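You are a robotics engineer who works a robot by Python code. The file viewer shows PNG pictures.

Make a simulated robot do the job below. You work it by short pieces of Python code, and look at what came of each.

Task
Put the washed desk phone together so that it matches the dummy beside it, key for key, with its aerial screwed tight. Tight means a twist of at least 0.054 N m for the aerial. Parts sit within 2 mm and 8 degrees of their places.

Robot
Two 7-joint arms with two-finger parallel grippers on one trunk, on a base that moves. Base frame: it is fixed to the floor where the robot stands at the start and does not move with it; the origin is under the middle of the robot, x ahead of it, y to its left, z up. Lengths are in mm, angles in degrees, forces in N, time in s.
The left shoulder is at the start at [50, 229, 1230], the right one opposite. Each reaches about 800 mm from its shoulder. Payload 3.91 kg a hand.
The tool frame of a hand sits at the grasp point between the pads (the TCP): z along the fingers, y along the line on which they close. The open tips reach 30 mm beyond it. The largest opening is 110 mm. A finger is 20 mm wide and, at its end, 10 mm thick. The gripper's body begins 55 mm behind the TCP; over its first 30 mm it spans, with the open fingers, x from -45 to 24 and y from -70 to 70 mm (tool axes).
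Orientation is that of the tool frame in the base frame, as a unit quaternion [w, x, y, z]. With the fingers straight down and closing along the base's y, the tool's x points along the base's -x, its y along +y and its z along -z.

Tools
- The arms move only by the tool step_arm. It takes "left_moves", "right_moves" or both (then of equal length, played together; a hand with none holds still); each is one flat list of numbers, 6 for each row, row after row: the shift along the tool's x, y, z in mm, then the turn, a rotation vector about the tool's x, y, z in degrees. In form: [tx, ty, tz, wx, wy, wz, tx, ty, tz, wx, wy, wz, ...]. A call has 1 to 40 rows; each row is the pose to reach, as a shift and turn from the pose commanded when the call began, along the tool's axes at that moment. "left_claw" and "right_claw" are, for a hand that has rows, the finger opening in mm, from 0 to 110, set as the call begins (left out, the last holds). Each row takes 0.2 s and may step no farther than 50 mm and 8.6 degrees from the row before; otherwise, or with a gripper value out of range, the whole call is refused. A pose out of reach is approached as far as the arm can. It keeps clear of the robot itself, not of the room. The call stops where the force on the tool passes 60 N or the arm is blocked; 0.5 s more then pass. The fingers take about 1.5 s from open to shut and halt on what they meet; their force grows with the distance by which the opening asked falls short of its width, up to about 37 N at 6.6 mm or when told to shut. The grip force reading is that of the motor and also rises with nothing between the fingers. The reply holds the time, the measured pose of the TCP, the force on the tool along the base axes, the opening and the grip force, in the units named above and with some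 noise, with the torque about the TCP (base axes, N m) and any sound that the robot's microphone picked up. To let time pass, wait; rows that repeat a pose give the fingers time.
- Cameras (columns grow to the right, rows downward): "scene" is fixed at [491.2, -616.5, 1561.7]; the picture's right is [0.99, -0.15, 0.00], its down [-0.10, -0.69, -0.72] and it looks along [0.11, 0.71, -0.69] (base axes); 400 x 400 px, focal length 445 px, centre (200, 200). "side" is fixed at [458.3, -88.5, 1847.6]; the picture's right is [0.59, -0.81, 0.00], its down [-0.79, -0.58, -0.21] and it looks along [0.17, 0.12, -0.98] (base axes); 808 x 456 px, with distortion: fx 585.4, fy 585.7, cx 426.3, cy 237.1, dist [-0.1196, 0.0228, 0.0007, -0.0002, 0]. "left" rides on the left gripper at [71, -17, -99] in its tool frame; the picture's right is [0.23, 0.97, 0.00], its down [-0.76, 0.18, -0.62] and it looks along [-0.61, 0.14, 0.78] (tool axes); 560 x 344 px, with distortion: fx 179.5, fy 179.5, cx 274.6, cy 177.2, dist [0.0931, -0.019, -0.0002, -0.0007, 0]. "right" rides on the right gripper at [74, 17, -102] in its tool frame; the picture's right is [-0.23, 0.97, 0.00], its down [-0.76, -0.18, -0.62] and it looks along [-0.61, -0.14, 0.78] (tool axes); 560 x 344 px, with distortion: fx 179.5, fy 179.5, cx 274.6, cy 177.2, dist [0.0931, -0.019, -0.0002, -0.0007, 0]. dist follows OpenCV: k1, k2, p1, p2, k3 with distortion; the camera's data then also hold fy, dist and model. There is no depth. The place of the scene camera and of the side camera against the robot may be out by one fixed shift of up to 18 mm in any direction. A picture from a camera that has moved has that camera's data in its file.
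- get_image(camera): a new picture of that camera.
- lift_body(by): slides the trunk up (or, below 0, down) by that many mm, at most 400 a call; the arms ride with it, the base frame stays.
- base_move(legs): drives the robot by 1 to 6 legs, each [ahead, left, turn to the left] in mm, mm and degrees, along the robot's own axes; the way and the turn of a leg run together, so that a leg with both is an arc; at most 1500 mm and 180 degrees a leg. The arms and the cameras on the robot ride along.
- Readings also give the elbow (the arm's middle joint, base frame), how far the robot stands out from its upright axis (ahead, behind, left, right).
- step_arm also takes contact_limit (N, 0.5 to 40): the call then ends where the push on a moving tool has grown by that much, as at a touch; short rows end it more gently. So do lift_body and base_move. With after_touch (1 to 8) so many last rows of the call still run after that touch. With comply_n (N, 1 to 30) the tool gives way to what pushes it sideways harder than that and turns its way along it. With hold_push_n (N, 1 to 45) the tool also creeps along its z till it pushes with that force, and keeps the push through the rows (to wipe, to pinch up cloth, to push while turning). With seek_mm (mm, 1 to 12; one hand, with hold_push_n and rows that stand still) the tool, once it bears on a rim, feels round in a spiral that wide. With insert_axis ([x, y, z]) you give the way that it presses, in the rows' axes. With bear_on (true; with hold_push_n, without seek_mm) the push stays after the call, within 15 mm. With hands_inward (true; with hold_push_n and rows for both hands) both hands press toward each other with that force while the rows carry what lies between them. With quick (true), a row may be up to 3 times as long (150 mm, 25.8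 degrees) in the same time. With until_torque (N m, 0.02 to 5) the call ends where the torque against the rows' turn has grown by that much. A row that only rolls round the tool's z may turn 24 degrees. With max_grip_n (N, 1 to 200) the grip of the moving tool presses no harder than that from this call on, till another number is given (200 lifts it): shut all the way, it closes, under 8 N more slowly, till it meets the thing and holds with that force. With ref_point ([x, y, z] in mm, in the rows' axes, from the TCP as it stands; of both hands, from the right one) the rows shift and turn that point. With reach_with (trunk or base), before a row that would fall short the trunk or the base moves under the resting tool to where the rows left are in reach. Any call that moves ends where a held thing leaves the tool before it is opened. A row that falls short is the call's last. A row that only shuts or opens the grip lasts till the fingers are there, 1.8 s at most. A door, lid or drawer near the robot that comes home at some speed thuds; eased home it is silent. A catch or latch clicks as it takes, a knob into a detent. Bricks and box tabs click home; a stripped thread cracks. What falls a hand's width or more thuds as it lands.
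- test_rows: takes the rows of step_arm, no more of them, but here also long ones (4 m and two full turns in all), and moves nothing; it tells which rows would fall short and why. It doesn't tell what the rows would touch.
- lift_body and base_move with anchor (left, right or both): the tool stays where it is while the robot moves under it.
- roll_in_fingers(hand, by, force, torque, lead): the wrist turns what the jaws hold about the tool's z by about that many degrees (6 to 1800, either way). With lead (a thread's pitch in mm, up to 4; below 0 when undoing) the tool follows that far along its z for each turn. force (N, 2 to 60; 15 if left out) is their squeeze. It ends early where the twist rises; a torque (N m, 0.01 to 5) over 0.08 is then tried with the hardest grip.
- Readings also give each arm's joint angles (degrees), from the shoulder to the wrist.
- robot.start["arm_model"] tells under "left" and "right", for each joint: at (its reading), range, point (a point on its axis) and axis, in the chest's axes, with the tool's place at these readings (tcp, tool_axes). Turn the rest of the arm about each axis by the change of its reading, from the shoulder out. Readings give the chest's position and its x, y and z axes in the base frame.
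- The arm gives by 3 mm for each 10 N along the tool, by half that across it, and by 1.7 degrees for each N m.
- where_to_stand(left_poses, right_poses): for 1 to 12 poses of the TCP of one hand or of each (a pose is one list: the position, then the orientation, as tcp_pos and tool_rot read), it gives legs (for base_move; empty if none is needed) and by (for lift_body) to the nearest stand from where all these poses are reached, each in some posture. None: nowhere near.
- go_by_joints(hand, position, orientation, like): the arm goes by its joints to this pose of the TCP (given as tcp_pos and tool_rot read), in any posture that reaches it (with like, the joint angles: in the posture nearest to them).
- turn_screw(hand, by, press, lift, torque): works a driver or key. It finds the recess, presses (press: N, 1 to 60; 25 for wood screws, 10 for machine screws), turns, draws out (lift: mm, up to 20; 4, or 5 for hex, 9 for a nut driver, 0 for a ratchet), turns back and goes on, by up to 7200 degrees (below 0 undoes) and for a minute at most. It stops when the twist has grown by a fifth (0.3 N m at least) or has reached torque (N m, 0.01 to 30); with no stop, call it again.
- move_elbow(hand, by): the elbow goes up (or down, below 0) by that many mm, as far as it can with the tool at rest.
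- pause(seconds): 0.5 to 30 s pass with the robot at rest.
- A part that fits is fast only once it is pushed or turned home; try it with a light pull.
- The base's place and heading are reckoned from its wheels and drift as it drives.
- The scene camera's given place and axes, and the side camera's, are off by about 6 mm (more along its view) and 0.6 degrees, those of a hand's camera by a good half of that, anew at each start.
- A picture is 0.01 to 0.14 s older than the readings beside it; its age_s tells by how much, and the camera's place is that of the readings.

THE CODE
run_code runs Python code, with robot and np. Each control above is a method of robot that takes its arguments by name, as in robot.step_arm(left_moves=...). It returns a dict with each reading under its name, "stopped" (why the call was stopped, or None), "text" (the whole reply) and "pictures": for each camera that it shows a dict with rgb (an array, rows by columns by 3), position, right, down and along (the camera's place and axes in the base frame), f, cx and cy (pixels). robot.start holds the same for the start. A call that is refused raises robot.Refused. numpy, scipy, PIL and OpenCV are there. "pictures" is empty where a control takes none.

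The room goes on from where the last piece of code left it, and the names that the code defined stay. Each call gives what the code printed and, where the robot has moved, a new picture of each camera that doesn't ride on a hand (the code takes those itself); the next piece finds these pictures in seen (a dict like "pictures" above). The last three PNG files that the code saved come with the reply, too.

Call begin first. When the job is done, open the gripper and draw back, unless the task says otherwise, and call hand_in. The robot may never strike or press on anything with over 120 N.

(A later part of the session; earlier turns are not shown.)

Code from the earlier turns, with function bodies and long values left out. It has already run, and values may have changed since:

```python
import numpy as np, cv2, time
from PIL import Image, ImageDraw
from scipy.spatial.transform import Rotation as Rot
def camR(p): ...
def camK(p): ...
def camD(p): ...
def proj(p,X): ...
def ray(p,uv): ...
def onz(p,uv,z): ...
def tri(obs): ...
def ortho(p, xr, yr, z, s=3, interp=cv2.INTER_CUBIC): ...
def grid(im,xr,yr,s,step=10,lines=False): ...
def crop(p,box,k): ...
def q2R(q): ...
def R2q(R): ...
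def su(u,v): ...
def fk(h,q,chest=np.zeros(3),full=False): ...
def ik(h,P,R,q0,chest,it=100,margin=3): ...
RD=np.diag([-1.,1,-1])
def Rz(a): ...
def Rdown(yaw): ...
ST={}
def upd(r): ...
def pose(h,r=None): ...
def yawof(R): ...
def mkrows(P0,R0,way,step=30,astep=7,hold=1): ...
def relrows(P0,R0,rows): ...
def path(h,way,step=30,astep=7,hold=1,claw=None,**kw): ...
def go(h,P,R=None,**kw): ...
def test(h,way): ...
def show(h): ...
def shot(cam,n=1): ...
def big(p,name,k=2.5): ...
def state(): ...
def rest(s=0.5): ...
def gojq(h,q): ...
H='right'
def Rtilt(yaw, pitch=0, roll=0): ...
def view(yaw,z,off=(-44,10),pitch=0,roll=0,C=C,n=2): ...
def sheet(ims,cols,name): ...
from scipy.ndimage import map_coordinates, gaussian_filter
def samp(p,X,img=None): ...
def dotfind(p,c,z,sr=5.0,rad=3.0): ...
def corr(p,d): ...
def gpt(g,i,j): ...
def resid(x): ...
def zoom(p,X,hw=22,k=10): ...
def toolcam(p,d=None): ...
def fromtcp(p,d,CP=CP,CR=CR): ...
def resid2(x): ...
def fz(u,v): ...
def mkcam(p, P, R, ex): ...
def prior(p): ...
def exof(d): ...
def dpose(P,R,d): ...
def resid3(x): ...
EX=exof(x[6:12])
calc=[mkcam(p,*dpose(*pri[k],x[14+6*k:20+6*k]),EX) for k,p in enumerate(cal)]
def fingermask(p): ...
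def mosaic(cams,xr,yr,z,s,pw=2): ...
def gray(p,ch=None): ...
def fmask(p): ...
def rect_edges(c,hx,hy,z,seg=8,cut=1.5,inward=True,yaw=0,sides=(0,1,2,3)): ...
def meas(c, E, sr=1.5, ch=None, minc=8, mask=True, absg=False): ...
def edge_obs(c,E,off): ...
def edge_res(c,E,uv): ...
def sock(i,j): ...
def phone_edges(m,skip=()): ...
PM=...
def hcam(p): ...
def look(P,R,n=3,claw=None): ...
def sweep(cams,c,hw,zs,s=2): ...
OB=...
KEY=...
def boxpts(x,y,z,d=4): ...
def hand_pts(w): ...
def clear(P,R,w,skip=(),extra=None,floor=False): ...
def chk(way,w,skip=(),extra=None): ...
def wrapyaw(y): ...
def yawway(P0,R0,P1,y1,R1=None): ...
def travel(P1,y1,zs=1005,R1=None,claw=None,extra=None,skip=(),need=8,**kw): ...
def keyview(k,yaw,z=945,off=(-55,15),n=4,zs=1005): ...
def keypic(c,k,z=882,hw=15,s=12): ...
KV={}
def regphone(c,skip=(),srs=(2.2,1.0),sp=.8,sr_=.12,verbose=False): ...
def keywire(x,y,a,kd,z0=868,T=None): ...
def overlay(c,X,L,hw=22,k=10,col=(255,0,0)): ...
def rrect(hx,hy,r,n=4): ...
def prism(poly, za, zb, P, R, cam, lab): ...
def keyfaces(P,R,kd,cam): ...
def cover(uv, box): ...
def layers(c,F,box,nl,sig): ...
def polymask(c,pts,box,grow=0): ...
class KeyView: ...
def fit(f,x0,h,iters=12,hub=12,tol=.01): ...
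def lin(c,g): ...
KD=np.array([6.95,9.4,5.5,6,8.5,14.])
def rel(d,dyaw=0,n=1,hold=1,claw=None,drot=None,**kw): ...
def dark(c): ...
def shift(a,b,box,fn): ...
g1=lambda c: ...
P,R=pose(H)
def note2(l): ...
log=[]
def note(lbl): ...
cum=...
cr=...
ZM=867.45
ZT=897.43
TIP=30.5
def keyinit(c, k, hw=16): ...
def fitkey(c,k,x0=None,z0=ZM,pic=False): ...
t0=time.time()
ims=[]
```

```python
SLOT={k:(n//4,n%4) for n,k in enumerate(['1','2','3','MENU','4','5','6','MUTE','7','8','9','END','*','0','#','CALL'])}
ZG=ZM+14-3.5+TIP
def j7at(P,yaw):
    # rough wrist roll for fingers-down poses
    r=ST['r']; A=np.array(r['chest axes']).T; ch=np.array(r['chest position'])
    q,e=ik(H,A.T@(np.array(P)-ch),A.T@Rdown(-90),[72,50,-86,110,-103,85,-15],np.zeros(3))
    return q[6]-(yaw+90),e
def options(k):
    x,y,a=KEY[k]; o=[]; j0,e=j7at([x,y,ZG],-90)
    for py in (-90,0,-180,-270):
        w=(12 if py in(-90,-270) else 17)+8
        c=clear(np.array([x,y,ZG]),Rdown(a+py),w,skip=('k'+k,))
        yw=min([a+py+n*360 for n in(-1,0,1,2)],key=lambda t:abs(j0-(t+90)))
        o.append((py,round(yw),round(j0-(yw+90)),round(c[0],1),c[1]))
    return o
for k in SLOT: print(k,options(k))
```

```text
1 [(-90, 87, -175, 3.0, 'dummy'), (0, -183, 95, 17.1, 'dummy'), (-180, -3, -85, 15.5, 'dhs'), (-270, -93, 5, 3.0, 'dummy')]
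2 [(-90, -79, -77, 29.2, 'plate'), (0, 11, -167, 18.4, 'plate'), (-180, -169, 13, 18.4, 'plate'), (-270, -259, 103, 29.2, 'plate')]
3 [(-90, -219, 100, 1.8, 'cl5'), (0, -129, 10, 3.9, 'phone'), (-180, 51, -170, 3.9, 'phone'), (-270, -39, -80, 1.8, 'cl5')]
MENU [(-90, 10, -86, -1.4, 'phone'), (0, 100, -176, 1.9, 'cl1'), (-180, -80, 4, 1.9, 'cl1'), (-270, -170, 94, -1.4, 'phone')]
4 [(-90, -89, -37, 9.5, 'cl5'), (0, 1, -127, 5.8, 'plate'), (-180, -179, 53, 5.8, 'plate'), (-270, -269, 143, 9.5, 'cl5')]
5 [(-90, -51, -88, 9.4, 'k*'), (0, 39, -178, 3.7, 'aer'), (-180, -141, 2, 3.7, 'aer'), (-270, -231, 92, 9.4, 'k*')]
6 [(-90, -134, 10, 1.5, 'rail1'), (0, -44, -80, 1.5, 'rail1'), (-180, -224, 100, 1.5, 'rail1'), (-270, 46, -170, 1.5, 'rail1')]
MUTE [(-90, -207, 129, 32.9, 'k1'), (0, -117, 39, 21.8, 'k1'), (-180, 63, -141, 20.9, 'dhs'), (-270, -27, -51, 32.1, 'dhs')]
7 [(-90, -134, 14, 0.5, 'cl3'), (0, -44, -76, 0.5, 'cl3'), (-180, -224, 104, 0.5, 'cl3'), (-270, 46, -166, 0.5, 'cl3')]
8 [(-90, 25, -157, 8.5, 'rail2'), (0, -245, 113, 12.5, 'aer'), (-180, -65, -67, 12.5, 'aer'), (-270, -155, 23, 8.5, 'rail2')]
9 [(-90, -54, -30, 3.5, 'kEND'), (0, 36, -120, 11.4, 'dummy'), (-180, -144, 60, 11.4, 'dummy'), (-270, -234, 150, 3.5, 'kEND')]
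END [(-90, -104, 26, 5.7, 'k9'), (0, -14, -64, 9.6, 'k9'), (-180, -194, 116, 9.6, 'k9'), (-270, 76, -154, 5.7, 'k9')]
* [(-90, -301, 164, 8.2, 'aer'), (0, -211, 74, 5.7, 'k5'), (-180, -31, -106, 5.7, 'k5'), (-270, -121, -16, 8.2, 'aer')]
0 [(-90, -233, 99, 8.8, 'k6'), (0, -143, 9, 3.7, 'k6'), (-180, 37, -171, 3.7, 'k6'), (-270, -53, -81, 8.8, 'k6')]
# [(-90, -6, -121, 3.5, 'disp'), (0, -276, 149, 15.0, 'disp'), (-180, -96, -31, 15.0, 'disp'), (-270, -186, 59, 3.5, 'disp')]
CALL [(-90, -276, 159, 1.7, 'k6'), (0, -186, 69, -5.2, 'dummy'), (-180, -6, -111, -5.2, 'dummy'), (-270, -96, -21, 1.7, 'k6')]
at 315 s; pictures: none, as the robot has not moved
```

```python
class BoxView:
    def __init__(s,c,F,nl,grow=4,excl=None):
        s.c=c; s.nl=nl; pts=np.vstack([f[0] for f in F]); uv=proj(c,pts)
        s.box=b=np.r_[np.maximum(np.floor(uv.min(0))-grow-2,0),np.minimum(np.ceil(uv.max(0))+grow+3,[560,344])].astype(int)
        m=polymask(c,pts,b,grow)&(fmask(c)[b[1]:b[3],b[0]:b[2]]>0)
        if excl is not None: m&=~polymask(c,excl,b,1)
        s.m=m; s.I=c['f32'][b[1]:b[3],b[0]:b[2]]; Y,X=np.mgrid[-1:1:m.shape[0]*1j,-1:1:m.shape[1]*1j]
        lo=pts.copy(); lo[:,2]=pts[:,2].min(); ao=gaussian_filter(polymask(c,lo,b).astype(float),3)
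        s.B=np.stack([X,Y,X*X,Y*Y,X*Y,ao,ao*X,ao*Y],-1)
    def res(s,F,sig=.65,full=False):
        A=layers(s.c,F,s.box,s.nl,sig); A=np.concatenate([A,A[...,:1]*s.B],-1)
        M=A[s.m]; y=s.I[s.m]; mu=y.mean(0); co=np.linalg.solve(M.T@M+.02*np.eye(M.shape[1]),M.T@(y-mu))
        if full: return np.clip(A@co+mu,0,255)
        return (M@co+mu-y).ravel()
    def pic(s,F,k=4):
        m=s.res(F,.65,True); return Image.fromarray(np.hstack([np.clip(s.I,0,255),m]).astype(np.uint8)).resize((m.shape[1]*2*k,m.shape[0]*k),Image.BICUBIC)
def boxF(x,c): return prism(rrect(x[3],x[4],0),0,x[5],np.r_[x[:2],ZM],Rz(x[2]),c['position'],1)
def visible(c,X,m=12):
    u,v=proj(c,X); return m<u<560-m and m<v<344-m and fmask(c)[int(v),int(u)]>0
def fitbox(cams,x0,FF=boxF,nl=4,h=None,k=3):
    x=np.array(x0,float)
    for sig in(1.5,.65):
        B=[BoxView(c,FF(x,c),nl) for c in cams]
        x,rms=fit(lambda x:np.concatenate([b.res(FF(x,b.c),sig) for b in B]),x,h or [.1,.1,.3,.1,.1,.1],iters=7)
    return x,rms,[b.pic(FF(x,b.c),k) for b in B]
RC={k:regphone(KV[k]) for k in KV}; allc=list(RC.values())+calc
ims=[]
for nm,x0 in [('rail1',[755,86,0,15,2,8]),('rail2',[753,50,0,15,2,8]),('cl3',[647,-83,0,18,3,8]),('cl1',[540,129,0,18,3,8])]:
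    cs=[c for c in allc if visible(c,[x0[0],x0[1],872],20)]
    if nm=='cl3': cs=[c for c in cs if c['position'][1]<-85]
    if nm=='cl1': cs=[c for c in cs if c['position'][1]>130]
    cs=sorted(cs,key=lambda c:np.linalg.norm(c['position']-[x0[0],x0[1],872]))[:5]
    x,rms,im=fitbox(cs,x0); print(nm,x,rms,len(cs)); ims+=im[:4]
sheet([i.crop((0,0,440,260)) for i in ims],4,'c.png')
```

```text
rail1 [757.1   87.03  -3.74  16.04   2.01   6.87] 7.31744409114104 5
rail2 [754.8   50.25  -3.7   15.92   2.26   6.87] 5.099120588321658 5
cl3 [647.33 -80.94   0.79  19.45   2.9    5.84] 4.437228136582786 2
cl1 [540.17 128.24  -0.2   18.8    3.58   7.57] 9.41418760747122 5
at 315 s; pictures: c.png
```

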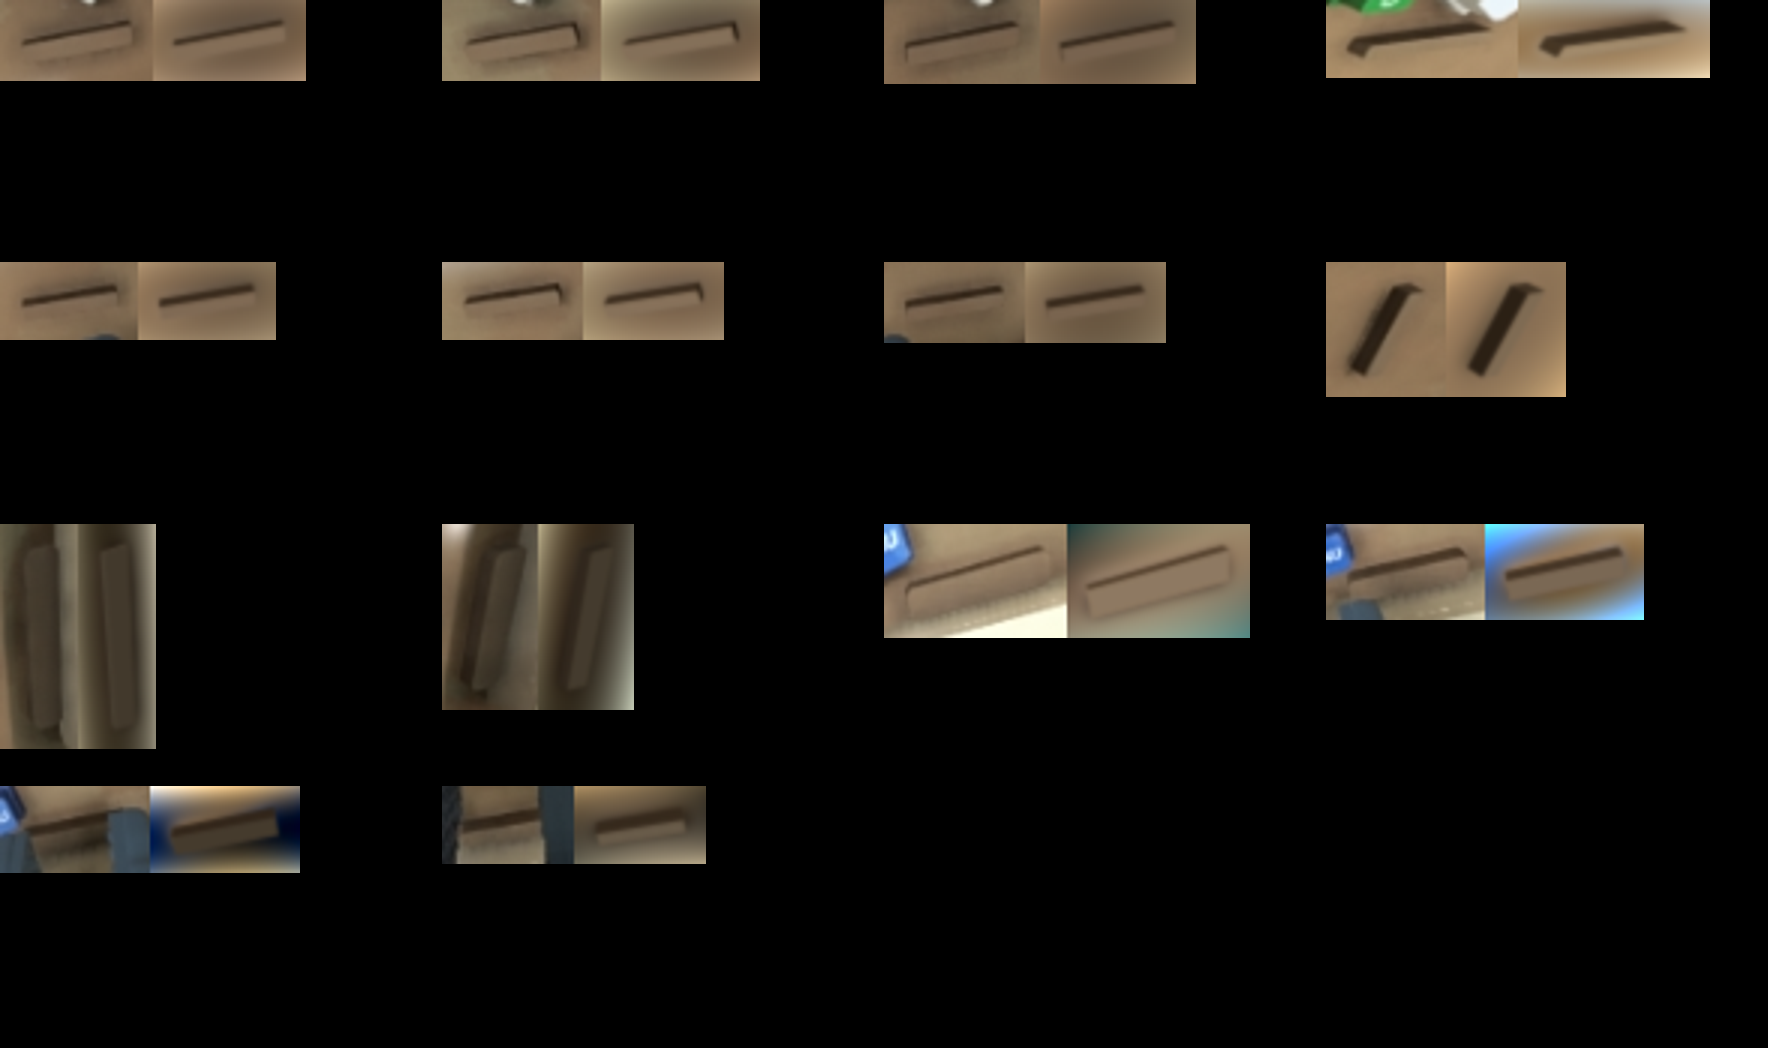

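```python
OB.update({'rail1':(757,87,16.5,2.5,-3.7,875),'rail2':(754.8,50.2,16.5,2.5,-3.7,875),'cl1':(540,128,20,4,0,875.5),'cl2':(647,128,20,4,0,875.5),'cl3':(647,-81,20,4,0,875.5),'cl4':(540,-81,20,4,0,875.5),'cl5':(683,-30,4,24,0,875.5),'cl6':(683,77,4,24,0,875.5),'cl7':(504,-30,4,24,0,875.5),'cl8':(504,77,4,24,0,875.5)})
CMD={}
def cmdreset():
    P,R=pose(H); CMD['P']=P; CMD['R']=R
def cmdfilter(g=.2):
    P,R=pose(H); e=P-CMD['P']; w=Rot.from_matrix(R@CMD['R'].T).as_rotvec()
    if np.linalg.norm(e)>6 or np.degrees(np.linalg.norm(w))>2: print('cmd reset',e,np.degrees(w)); cmdreset(); return
    CMD['P']=CMD['P']+g*e; CMD['R']=Rot.from_rotvec(w*g).as_matrix()@CMD['R']
def path(h,way,step=30,astep=7,hold=1,claw=None,filt=.2,**kw):
    rows=mkrows(CMD['P'],CMD['R'],way,step,astep,hold)
    while rows:
        P0,R0=CMD['P'],CMD['R']; n=0
        while n<min(40,len(rows)) and np.degrees(np.linalg.norm(Rot.from_matrix(R0.T@rows[n][1]).as_rotvec()))<150: n+=1
        a={h+'_moves':relrows(P0,R0,rows[:n])}
        if claw is not None: a[h+'_claw']=claw
        r=upd(robot.step_arm(**a,**kw))
        if r['stopped']:
            P,R=pose(h)
            if "row's line" in r['stopped']:
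                d=rows[n-1][0]-P0; d/=np.linalg.norm(d)+1e-9; CMD['P']=P0+d*(d@(P-P0))
            else: cmdreset()
            return r
        CMD['P'],CMD['R']=rows[n-1]; rows=rows[n:]
    if filt: cmdfilter(filt)
    return r
def rel(d,dyaw=0,drot=None,step=3,hold=1,claw=None,**kw):
    w=np.array([0,0,dyaw],float) if drot is None else np.array(drot,float)
    return path(H,[(CMD['P']+np.array(d,float),Rot.from_rotvec(np.radians(w)).as_matrix()@CMD['R'])],step=step,hold=hold,claw=claw,filt=0,**kw)
def chk(way,w,skip=(),extra=None):
    rows=mkrows(CMD['P'],CMD['R'],way,6,4,0); return min((clear(P,R,w,skip,extra,True) for P,R in rows),key=lambda t:t[0])
def curyaw():
    # unwrapped yaw, from the wrist's roll
    y=yawof(CMD['R']); j=ST['r']['right_joint angles'][6]; est=-90-(j+25)
    return y+360*round((est-y)/360)
def yawway(P0,P1,y1,R1=None):
    y0=curyaw(); n=max(1,int(np.ceil(abs(y1-y0)/60)))
    way=[(P0+(np.array(P1)-P0)*k/n,Rdown(y0+(y1-y0)*k/n)) for k in range(1,n+1)]
    if R1 is not None: way[-1]=(way[-1][0],R1)
    return way
def travel(P1,y1,zs=1005,R1=None,claw=None,extra=None,skip=(),need=6,**kw):
    P0,R0=CMD['P'],CMD['R']; P1=np.array(P1,float); R1=Rdown(y1) if R1 is None else R1
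    a=np.r_[P0[:2],max(zs,P0[2])]; b=np.r_[P1[:2],max(zs,P1[2])]
    mid=yawway(a,b,y1,R1); w=max(ST['r']['right_gripper_width'],claw or 0)
    way=([(a,R0)] if a[2]>P0[2]+1 else [])+mid+([(P1,R1)] if b[2]>P1[2]+1 else [])
    c=min((clear(P,R,w,skip,extra,True) for P,R in mkrows(a,R0,way[1 if a[2]>P0[2]+1 else 0:],6,4,0)),key=lambda t:t[0])
    if c[0]<need: raise RuntimeError('clearance %s'%str(c))
    if a[2]>P0[2]+1:
        r=path(H,way[:1],hold=0,filt=0,step=25,**kw); way=way[1:]
        if r['stopped']: raise RuntimeError(r['stopped'])
    r=path(H,way,claw=claw,hold=2,**kw)
    if r['stopped']: raise RuntimeError(r['stopped'])
    return r
cmdreset()
def bestcam(p,cmdw=1.):
    P,R=prior(p); P=(P+cmdw*CMD['P'])/(1+cmdw); return mkcam(p,P,R,EX)
FILLED=[]
def approach(k,py,zg=None):
    global G_
    x,y,a=KEY[k]; yw=[o for o in options(k) if o[0]==py][0][1]; yw=a+py+360*round((yw-a-py)/360); wk=12 if py in(-90,-270) else 17
    travel([x,y,926],yw,claw=wk+14,skip=('k'+k,),need=3); rest(.5)
    c=bestcam(shot(H,2)); kx,rms=fitkey(c,k); print(k,'seen',kx,'was',np.array(KEY[k]),'rms %.1f'%rms)
    if np.hypot(*(kx[:2]-[x,y]))>5 or abs(kx[2]-a)>5: raise RuntimeError('key not where expected')
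    KEY[k]=tuple(kx); yw+=kx[2]-a
    go(H,[kx[0],kx[1],920],yw,claw=wk+8,hold=3)
    r=go(H,[kx[0],kx[1],zg or ZG],yw,step=4,hold=2,contact_limit=4,filt=0)
    if r['stopped']: raise RuntimeError('touch on the way down')
    rest(.5); p=shot(H,3); c=bestcam(p); k2,rms,im=fitkey(c,k,kx,pic=True)
    off=c['Rt'].T@(np.r_[k2[:2],ZM]-c['P']); dy=(k2[2]+py-yawof(c['Rt'])+180)%360-180
    cr=regphone(p,FILLED); print('  low: key in tool',off,'dyaw %.1f'%dy,'z: cmd %.1f tcp %.1f cam %.1f reg %.1f'%(CMD['P'][2],p['tcp'][2],2*prior(p)[0][2]-p['tcp'][2],cr['P'][2]),cr['n'],cr.get('sd',[0]*3)[2])
    G_=dict(k=k,py=py,wk=wk,c=c,cr=cr,k2=k2,off=off,dy=dy,im=im)
    return G_
g=approach('#',-180); big(g['c'],'r.png',2); g['im'].resize((g['im'].width*3,g['im'].height*3)).save('c.png')
```

```text
# seen [ 603.95 -179.9    84.23] was [ 603.66 -179.45   84.29] rms 8.4
  low: key in tool [ 0.94 -0.09 41.64] dyaw 0.4 z: cmd 908.5 tcp 910.2 cam 909.3 reg 909.7 1 0
at 321 s; pictures: scene, side, r.png, c.png
```

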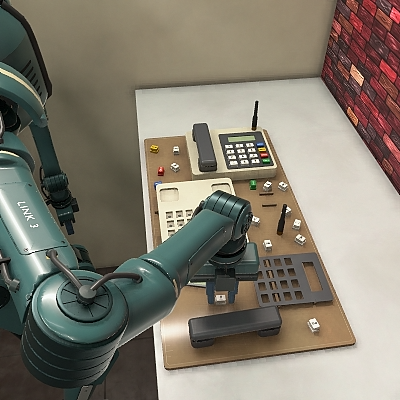

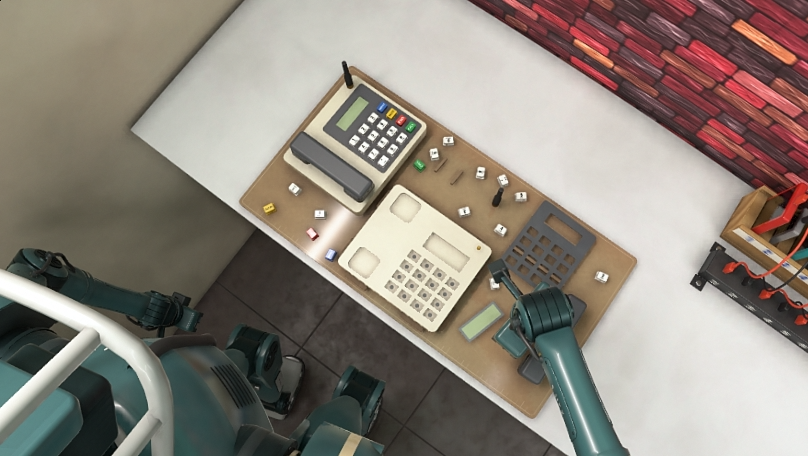

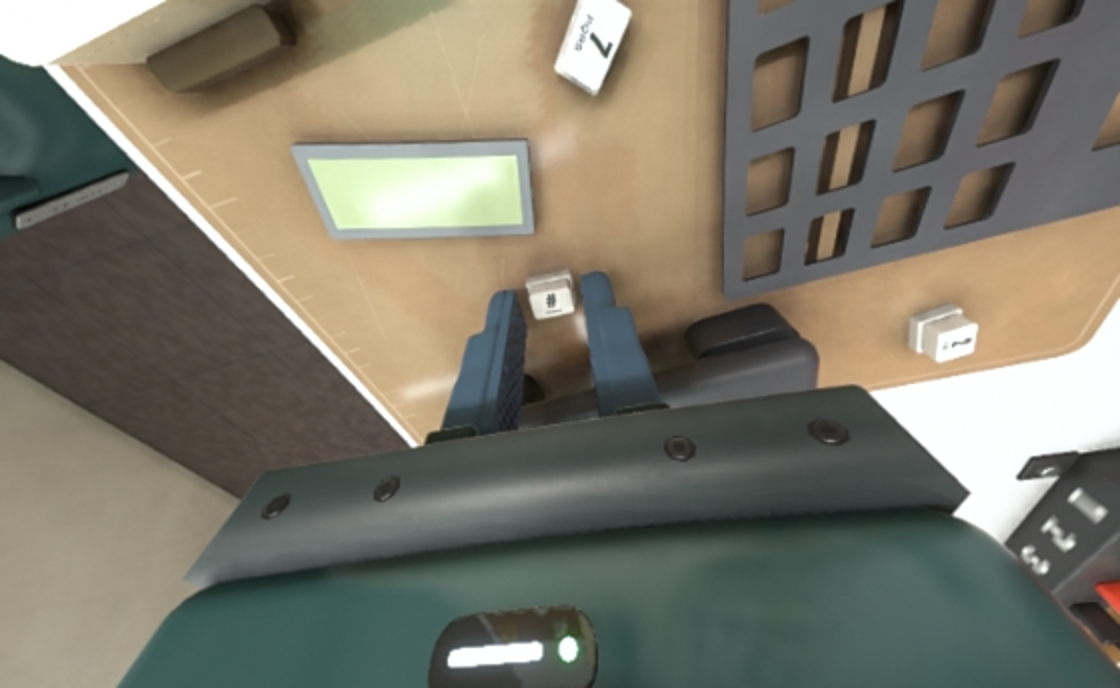

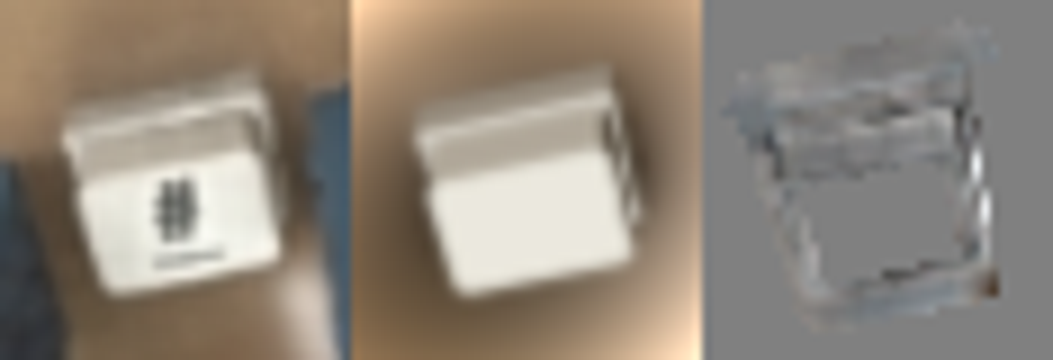

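```python
rel((0,0,-1),hold=2); rest(.5); p0=shot(H,3); print(CMD['P'],p0['tcp'],prior(p0)[0])
r=rel((0,0,0),hold=8,claw=0,max_grip_n=15); show(H); p1=shot(H,3)
r=rel((0,0,25),step=5,hold=3); show(H); p2=shot(H,3)
sheet([crop(p,(245,120,315,180),8) for p in (p0,p1,p2)],3,'c.png')
```

```text
[ 603.95 -179.9   907.45] [ 604.8 -180.6  908. ] [ 604.28 -180.16  907.25]
right [ 604.8 -180.6  908. ] yaw -95.7 tilt [ 0.16 -0.01] F [0.4, 0.3, -0.5] [-0.06, -0.07, 0.14] w 16.2 gf 14.3 q [59.8, 81.1, -82.6, 116.6, -104.7, 72.1, -31.7] chest [172.6, 91.0, 1227.4]
right [ 604.6 -181.2  932.1] yaw -95.7 tilt [ 0.08 -0.08] F [0.4, 0.9, 0.2] [-0.41, 0.03, -0.05] w 16.2 gf 13.7 q [61.8, 82.5, -80.4, 118.4, -102.3, 75.6, -32.1] chest [172.6, 91.1, 1227.4]
at 327 s; pictures: scene, side, c.png
```

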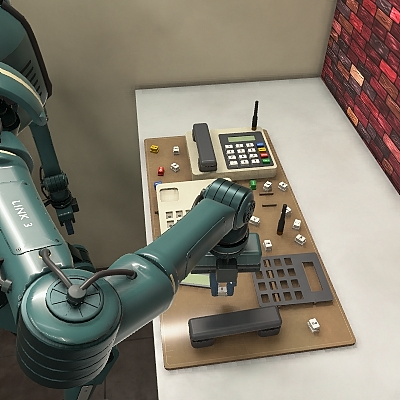

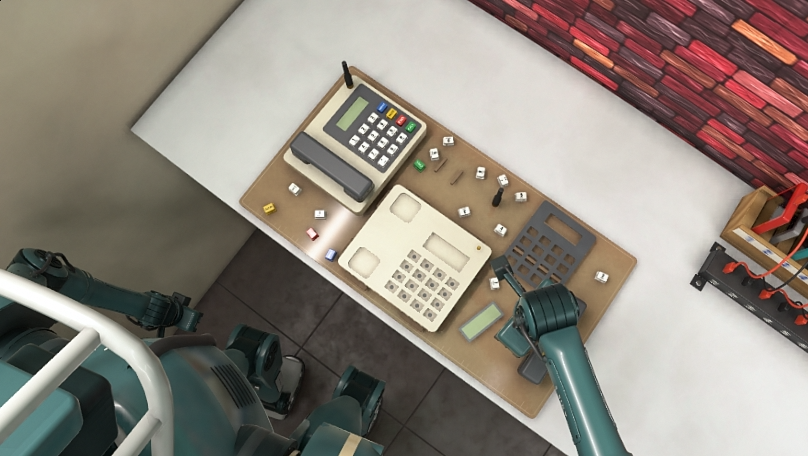

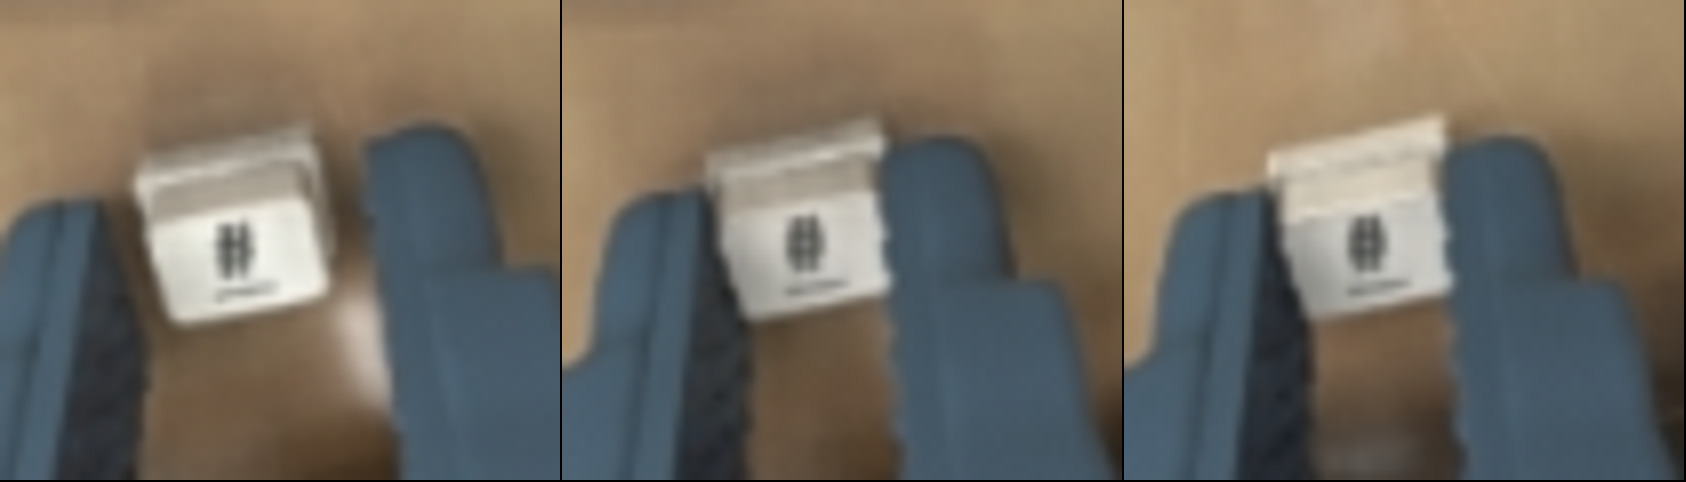

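```python
def tcam(p): 
    fmask(p); return mkcam(p,np.zeros(3),np.eye(3),EX)
def ktool(x,py,zb):
    # x: dx,dy,dyaw,(tilt about tool y, about the cap's top)
    R=Rot.from_rotvec(np.radians([0,x[3] if len(x)>3 else 0,x[2]])).as_matrix()@RD@Rz(-py)
    return np.array([x[0],x[1],zb]),R
def fitheld(p,py,zb,x0=(1,0,0),pic=False):
    c=tcam(p); x=np.array(x0,float)
    for sig,it in ((1.1,4),(.65,6)):
        kv_=KeyView(c,*ktool(x,py,zb),KD,grow=3)
        x,rms=fit(lambda x:np.r_[kv_.res(*ktool(x,py,zb),KD,sig),x[1]*150],x,[.1,.1,.4,.4][:len(x)],iters=it)
    return (x,rms,kv_.pic(*ktool(x,py,zb),KD,.65,8)) if pic else (x,rms)
zb=907.5-ZM; ims=[]
for p in (p0,p1,p2):
    x,rms,im=fitheld(p,-180,zb,pic=True); print(x,rms,fitheld(p,-180,zb,(1,0,0,0))); ims.append(im)
sheet(ims,2,'c.png')
```

```text
[ 1.29 -0.97  0.26] 10.390265686121055 (array([ 1.16, -0.96,  0.27, -0.58]), 10.39014555243873)
[1.84 0.   0.73] 4.612205567850011 (array([ 1.5 , -0.01,  0.73, -1.7 ]), 4.379251731660802)
[ 1.73  0.02 -0.04] 6.285492990508862 (array([ 2.29,  0.  , -0.53, 11.29]), 11.251535024502587)
at 327 s; pictures: c.png
```

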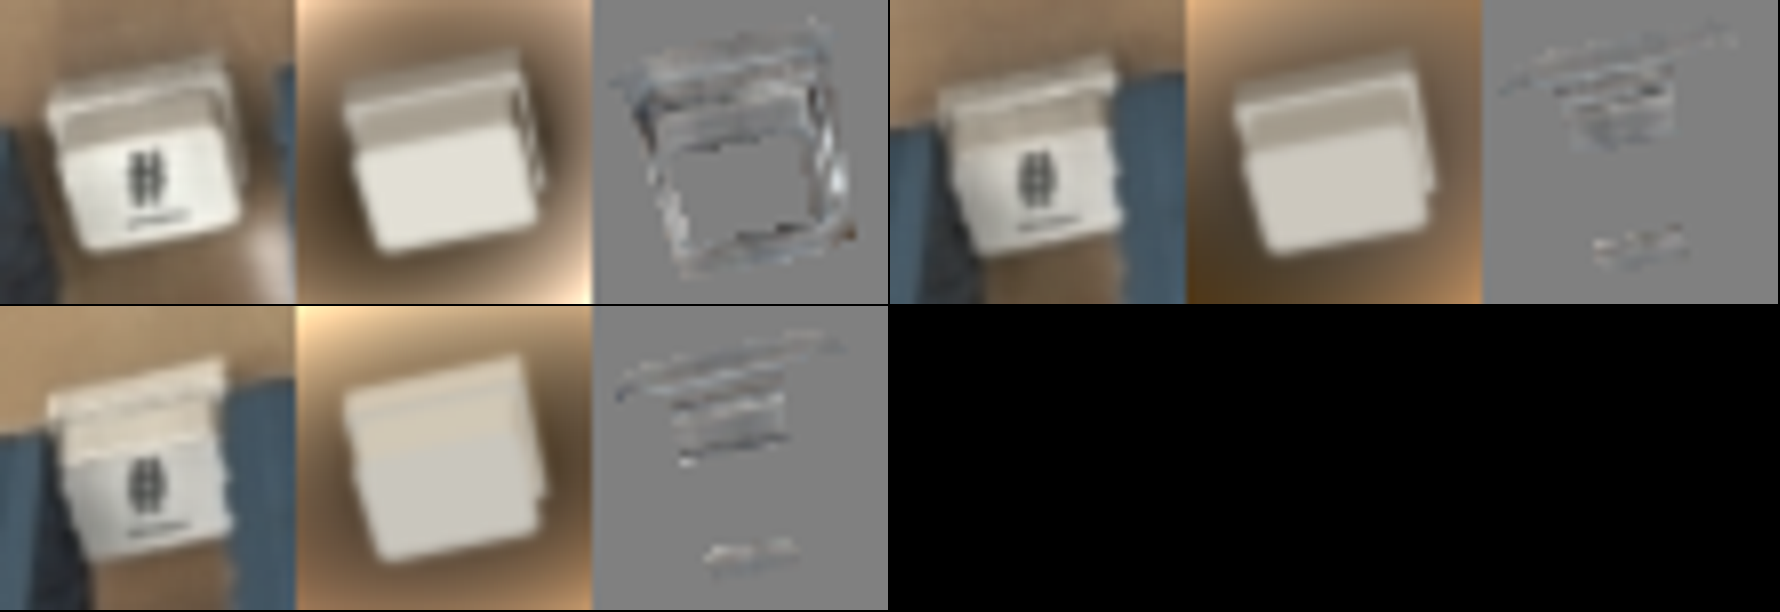

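```python
HK=dict(k='#',py=-180,x=np.array([1.73,0,0.]),zb=zb)
def heldpts():
    P,R=ktool(HK['x'],HK['py'],HK['zb']); return boxpts((-7,7),(-9.5,9.5),(0,14),4)@R.T+P
def scenemask(p,c):
    m=fingermask(p); 
    def kill(uv,g=1):
        if (uv<-1000).any(): return
        t=np.zeros_like(m); cv2.fillConvexPoly(t,cv2.convexHull(np.round(uv).astype(np.int32)),1); m[cv2.dilate(t,np.ones((2*g+1,2*g+1),np.uint8))>0]=0
    if HK:
        kill(proj(mkcam(p,np.zeros(3),np.eye(3),EX),HK['pts'] if 'pts' in HK else heldpts()))
    for s in FILLED:
        if isinstance(s,tuple): kill(proj(c,boxpts((-6.3,6.3),(-8.8,8.8),(0,8.3),20)+np.r_[sock(*s),ZT]))
    return m
def reg(n=3,verbose=False):
    p=shot(H,n); p['_m']=scenemask(p,bestcam(p)); return regphone(p,FILLED,verbose=verbose)
def kerr(c):
    Pk,Rk=ktool(HK['x'],HK['py'],HK['zb']); B=c['P']+c['Rt']@Pk; Rb=c['Rt']@Rk
    e=B-np.r_[sock(*SLOT[HK['k']]),ZT]; return e,np.degrees(Rot.from_matrix(Rb).as_rotvec())
def state_line(l,c):
    e,w=kerr(c); r=ST['r']; print('  %-6s err'%l,e,'rot',w,'n',c['n'],'sd',c['sd'][:3],'F',r.get('right_mean force')); return e,w
def over(h=12):
    Pk,Rk=ktool(HK['x'],HK['py'],HK['zb']); R=Rdown(HK['py']); P=np.r_[sock(*SLOT[HK['k']]),ZT+h]-R@Pk
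    travel(P,HK['py'],zs=ZS(P),extra=heldpts(),skip=('pad',),need=2); rest(.4)
def ZS(P): return 1010
KEY.pop('#',None)
over(12); c=reg(); e,w=state_line('hover',c)
rel(-e+[0,0,2],drot=-w,hold=3); c=reg(); e,w=state_line('low',c)
def sockwire(s,z=ZT):
    q=np.c_[rrect(PM[1],PM[2],0)+sock(*s),np.full(4,z)]; return np.array([[q[i],q[(i+1)%4]] for i in range(4)])
def keyshot(c,wire=True,hw=36,k=8):
    X=np.r_[sock(*SLOT[HK['k']]),ZT+3]
    return overlay(c,X,sockwire(SLOT[HK['k']]) if wire else None,hw,k)
sheet([keyshot(c),keyshot(c,False)],2,'c.png'); big(c,'r.png',2)
```

```text
Traceback (most recent call last):
  File "code53", line 27, in <module>
    over(12); c=reg(); e,w=state_line('hover',c)
    ~~~~^^^^
  File "code53", line 24, in over
    travel(P,HK['py'],zs=ZS(P),extra=heldpts(),skip=('pad',),need=2); rest(.4)
                                                                      ~~~~^^^^
Refused: 0.4 is not a number from 0.5 to 30
at 332 s; pictures: scene, side
```

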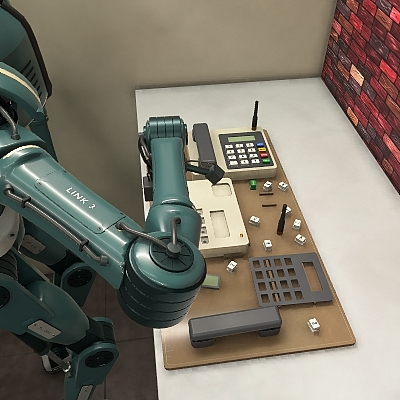

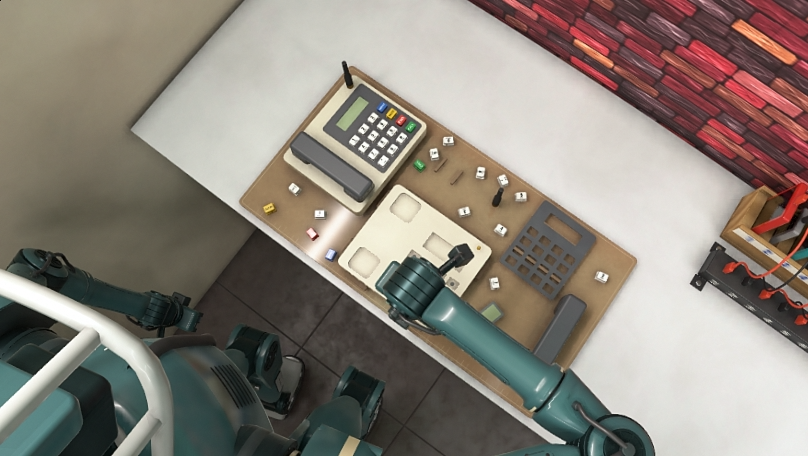

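```python
def over(h=12):
    Pk,Rk=ktool(HK['x'],HK['py'],HK['zb']); R=Rdown(HK['py']); P=np.r_[sock(*SLOT[HK['k']]),ZT+h]-R@Pk
    travel(P,HK['py'],zs=ZS(P),extra=heldpts(),skip=('pad',),need=2); rest(.5)
def sockwire(s,z=ZT):
    q=np.c_[rrect(PM[1],PM[2],0)+sock(*s),np.full(4,z)]; return np.array([[q[i],q[(i+1)%4]] for i in range(4)])
def keyshot(c,wire=True,hw=36,k=8):
    X=np.r_[sock(*SLOT[HK['k']]),ZT+3]
    return overlay(c,X,sockwire(SLOT[HK['k']]) if wire else None,hw,k)
rest(.5); c=reg(); e,w=state_line('hover',c)
rel(-e+[0,0,2],drot=-w,hold=3); c=reg(); e,w=state_line('low',c)
sheet([keyshot(c),keyshot(c,False)],2,'c.png'); big(c,'r.png',2)
```

```text
hover  err [ 0.88 -1.34 12.01] rot [-0.19 -0.09  0.28] n 84 sd [0.07 0.04 0.08] F [-0.3, -0.05, -0.12]
  low    err [0.03 0.06 2.28] rot [-0.17 -0.13 -0.21] n 81 sd [0.06 0.04 0.08] F [-0.05, 0.23, 0.05]
at 334 s; pictures: scene, side, c.png, r.png
```

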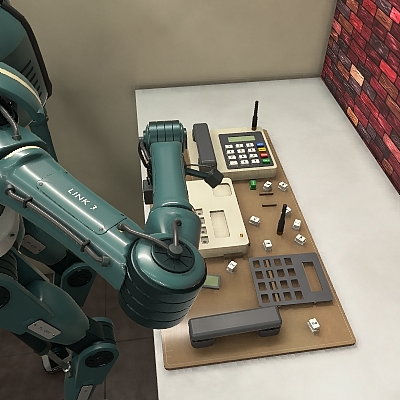

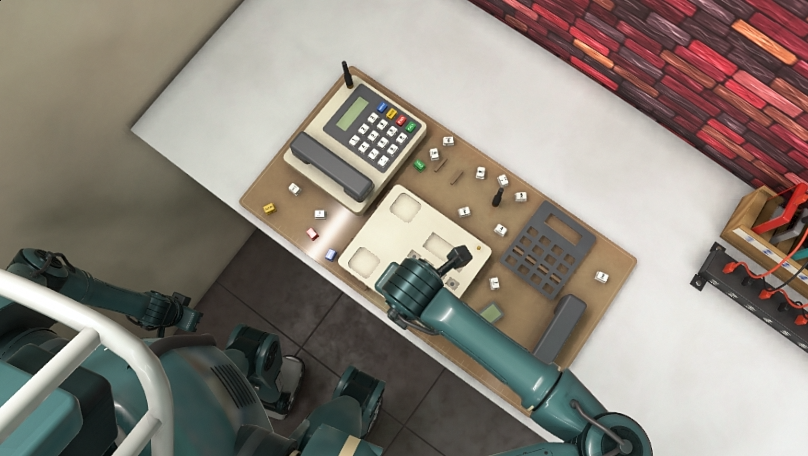

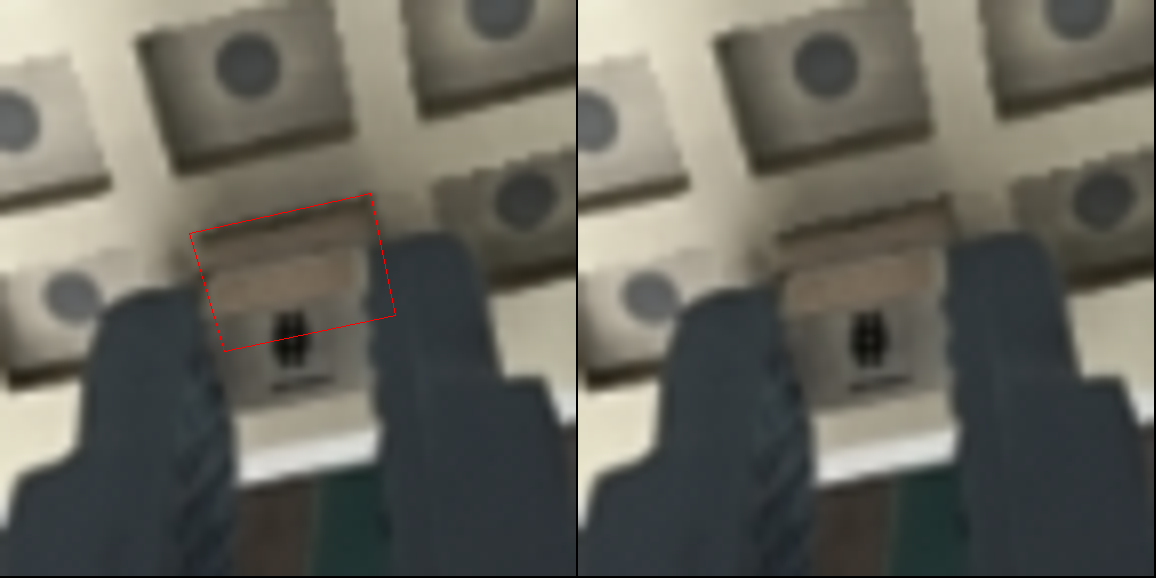

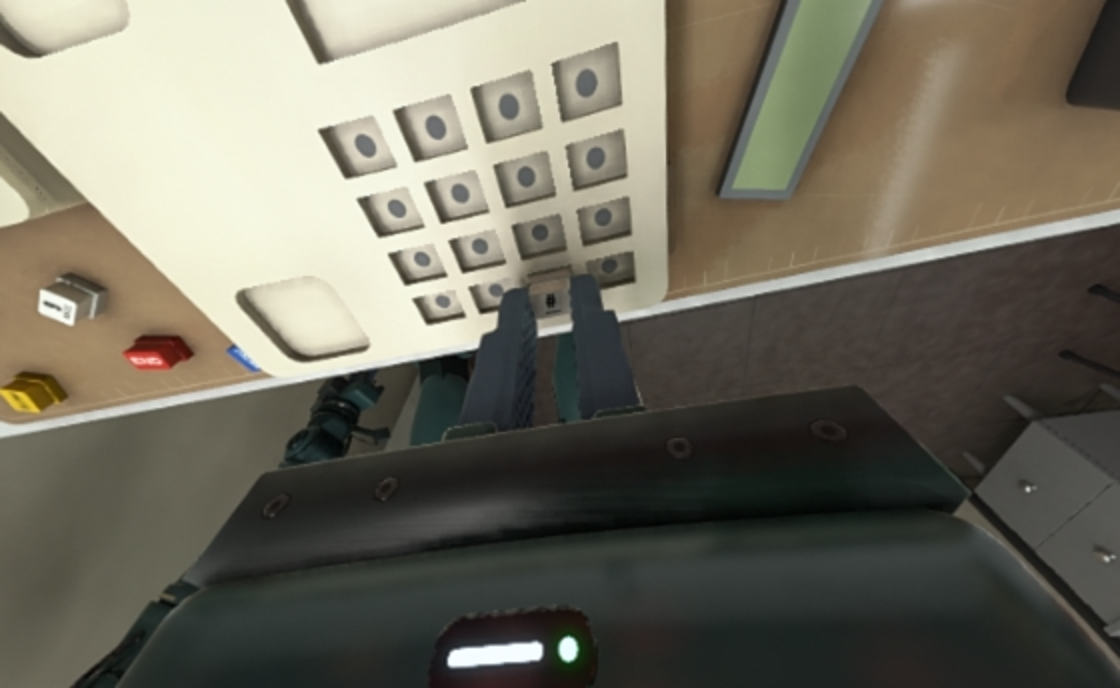

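```python
for i in range(11):
    rel((0,0,-1),hold=4); c=reg(2); e,w=state_line('down',c)
    F=ST['r']['right_mean force']
    if F[2]>1.8: break
sheet([keyshot(c),keyshot(c,False)],2,'c.png')
```

```text
down   err [0.09 0.07 1.39] rot [-0.17 -0.12 -0.22] n 80 sd [0.05 0.04 0.08] F [0.26, -0.18, 0.09]
  down   err [0.1  0.08 1.42] rot [-0.17 -0.13 -0.22] n 80 sd [0.05 0.04 0.08] F [0.07, 0.1, -0.1]
  down   err [ 0.08  0.1  -0.61] rot [-0.18 -0.13 -0.21] n 78 sd [0.06 0.04 0.08] F [-0.02, -0.37, -0.08]
  down   err [ 0.26  0.29 -1.08] rot [ 0.21 -0.23 -0.2 ] n 79 sd [0.05 0.03 0.08] F [0.0, -1.14, 0.07]
  down   err [ 0.23  0.26 -2.05] rot [ 0.23 -0.2  -0.23] n 78 sd [0.06 0.03 0.08] F [0.23, -0.03, 0.03]
  down   err [ 0.3   0.26 -3.63] rot [ 0.26 -0.19 -0.22] n 78 sd [0.05 0.03 0.08] F [-0.01, 0.2, -0.28]
  down   err [ 0.48  0.34 -4.58] rot [ 0.05 -0.26 -0.23] n 78 sd [0.05 0.03 0.08] F [0.07, -2.05, 0.51]
  down   err [ 0.45  0.31 -5.42] rot [ 0.22 -0.23 -0.19] n 79 sd [0.05 0.03 0.08] F [-0.24, -1.12, 0.73]
  down   err [ 0.46  0.28 -5.43] rot [ 0.23 -0.23 -0.22] n 78 sd [0.05 0.03 0.08] F [0.0, -0.38, 2.75]
at 344 s; pictures: scene, side, c.png
```

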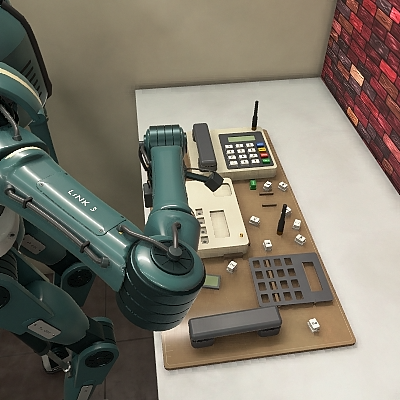

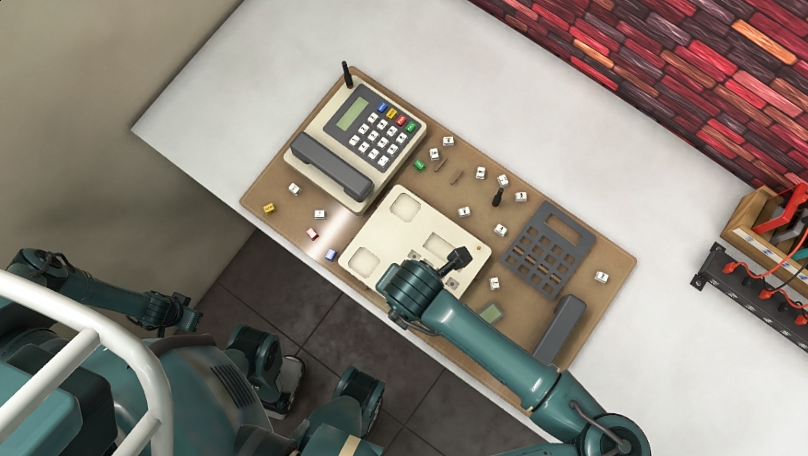

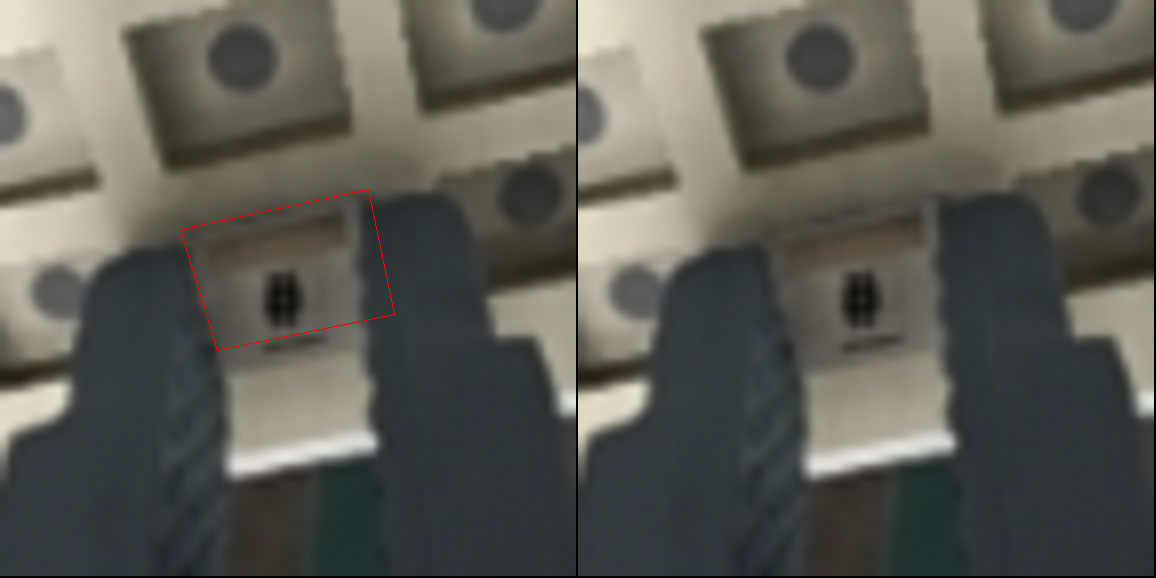

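```python
for i in range(6):
    rel((0,0,1),hold=4); c=reg(2); e,w=state_line('up',c)
    if e[2]>-2.3: break
r=rel((0,0,0),hold=5,claw=22); show(H); c1=reg(3)
r=rel((0,0,12),hold=3,claw=30); HK0=HK; HK={}; FILLED.append(SLOT['#']); c2=reg(3)
def fitseat(c,k,pic=False):
    x=np.r_[sock(*SLOT[k]),0,ZT-6]
    q=dict(c); q['_m']=fingermask(c)
    def F(x): return prism(rrect(6,8.5,1.3,3),5.5,14,np.r_[x[:2],x[3]],Rz(x[2]),c['position'],1)
    return x
HK=HK0; sheet([keyshot(c),keyshot(c1,False),overlay(c2,np.r_[sock(3,2),ZT+3],keywire(*sock(3,2),0,KD,ZT-6),36,8),keyshot(c2,False)],2,'c.png'); HK={}
```

```text
up     err [ 0.49  0.37 -5.46] rot [ 0.07 -0.21 -0.22] n 78 sd [0.05 0.03 0.08] F [-0.38, -1.83, 0.61]
  up     err [ 0.52  0.3  -4.4 ] rot [ 0.21 -0.23 -0.18] n 79 sd [0.05 0.03 0.08] F [-0.17, -0.64, -0.49]
  up     err [ 0.55  0.29 -3.4 ] rot [ 0.26 -0.24 -0.2 ] n 78 sd [0.06 0.03 0.08] F [0.15, 0.03, -0.04]
  up     err [ 0.6   0.26 -2.26] rot [ 0.22 -0.24 -0.19] n 78 sd [0.06 0.03 0.08] F [-0.13, 0.15, 0.0]
right [528.  -28.  933.7] yaw 179.8 tilt [0.12 0.23] F [0.4, 0.1, -0.3] [-0.09, -0.17, -0.08] w 22.2 gf 0.1 q [65.1, 60.1, -86.0, 132.6, -111.2, 85.2, 88.2] chest [172.6, 91.0, 1227.5]
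at 351 s; pictures: scene, side, c.png
```

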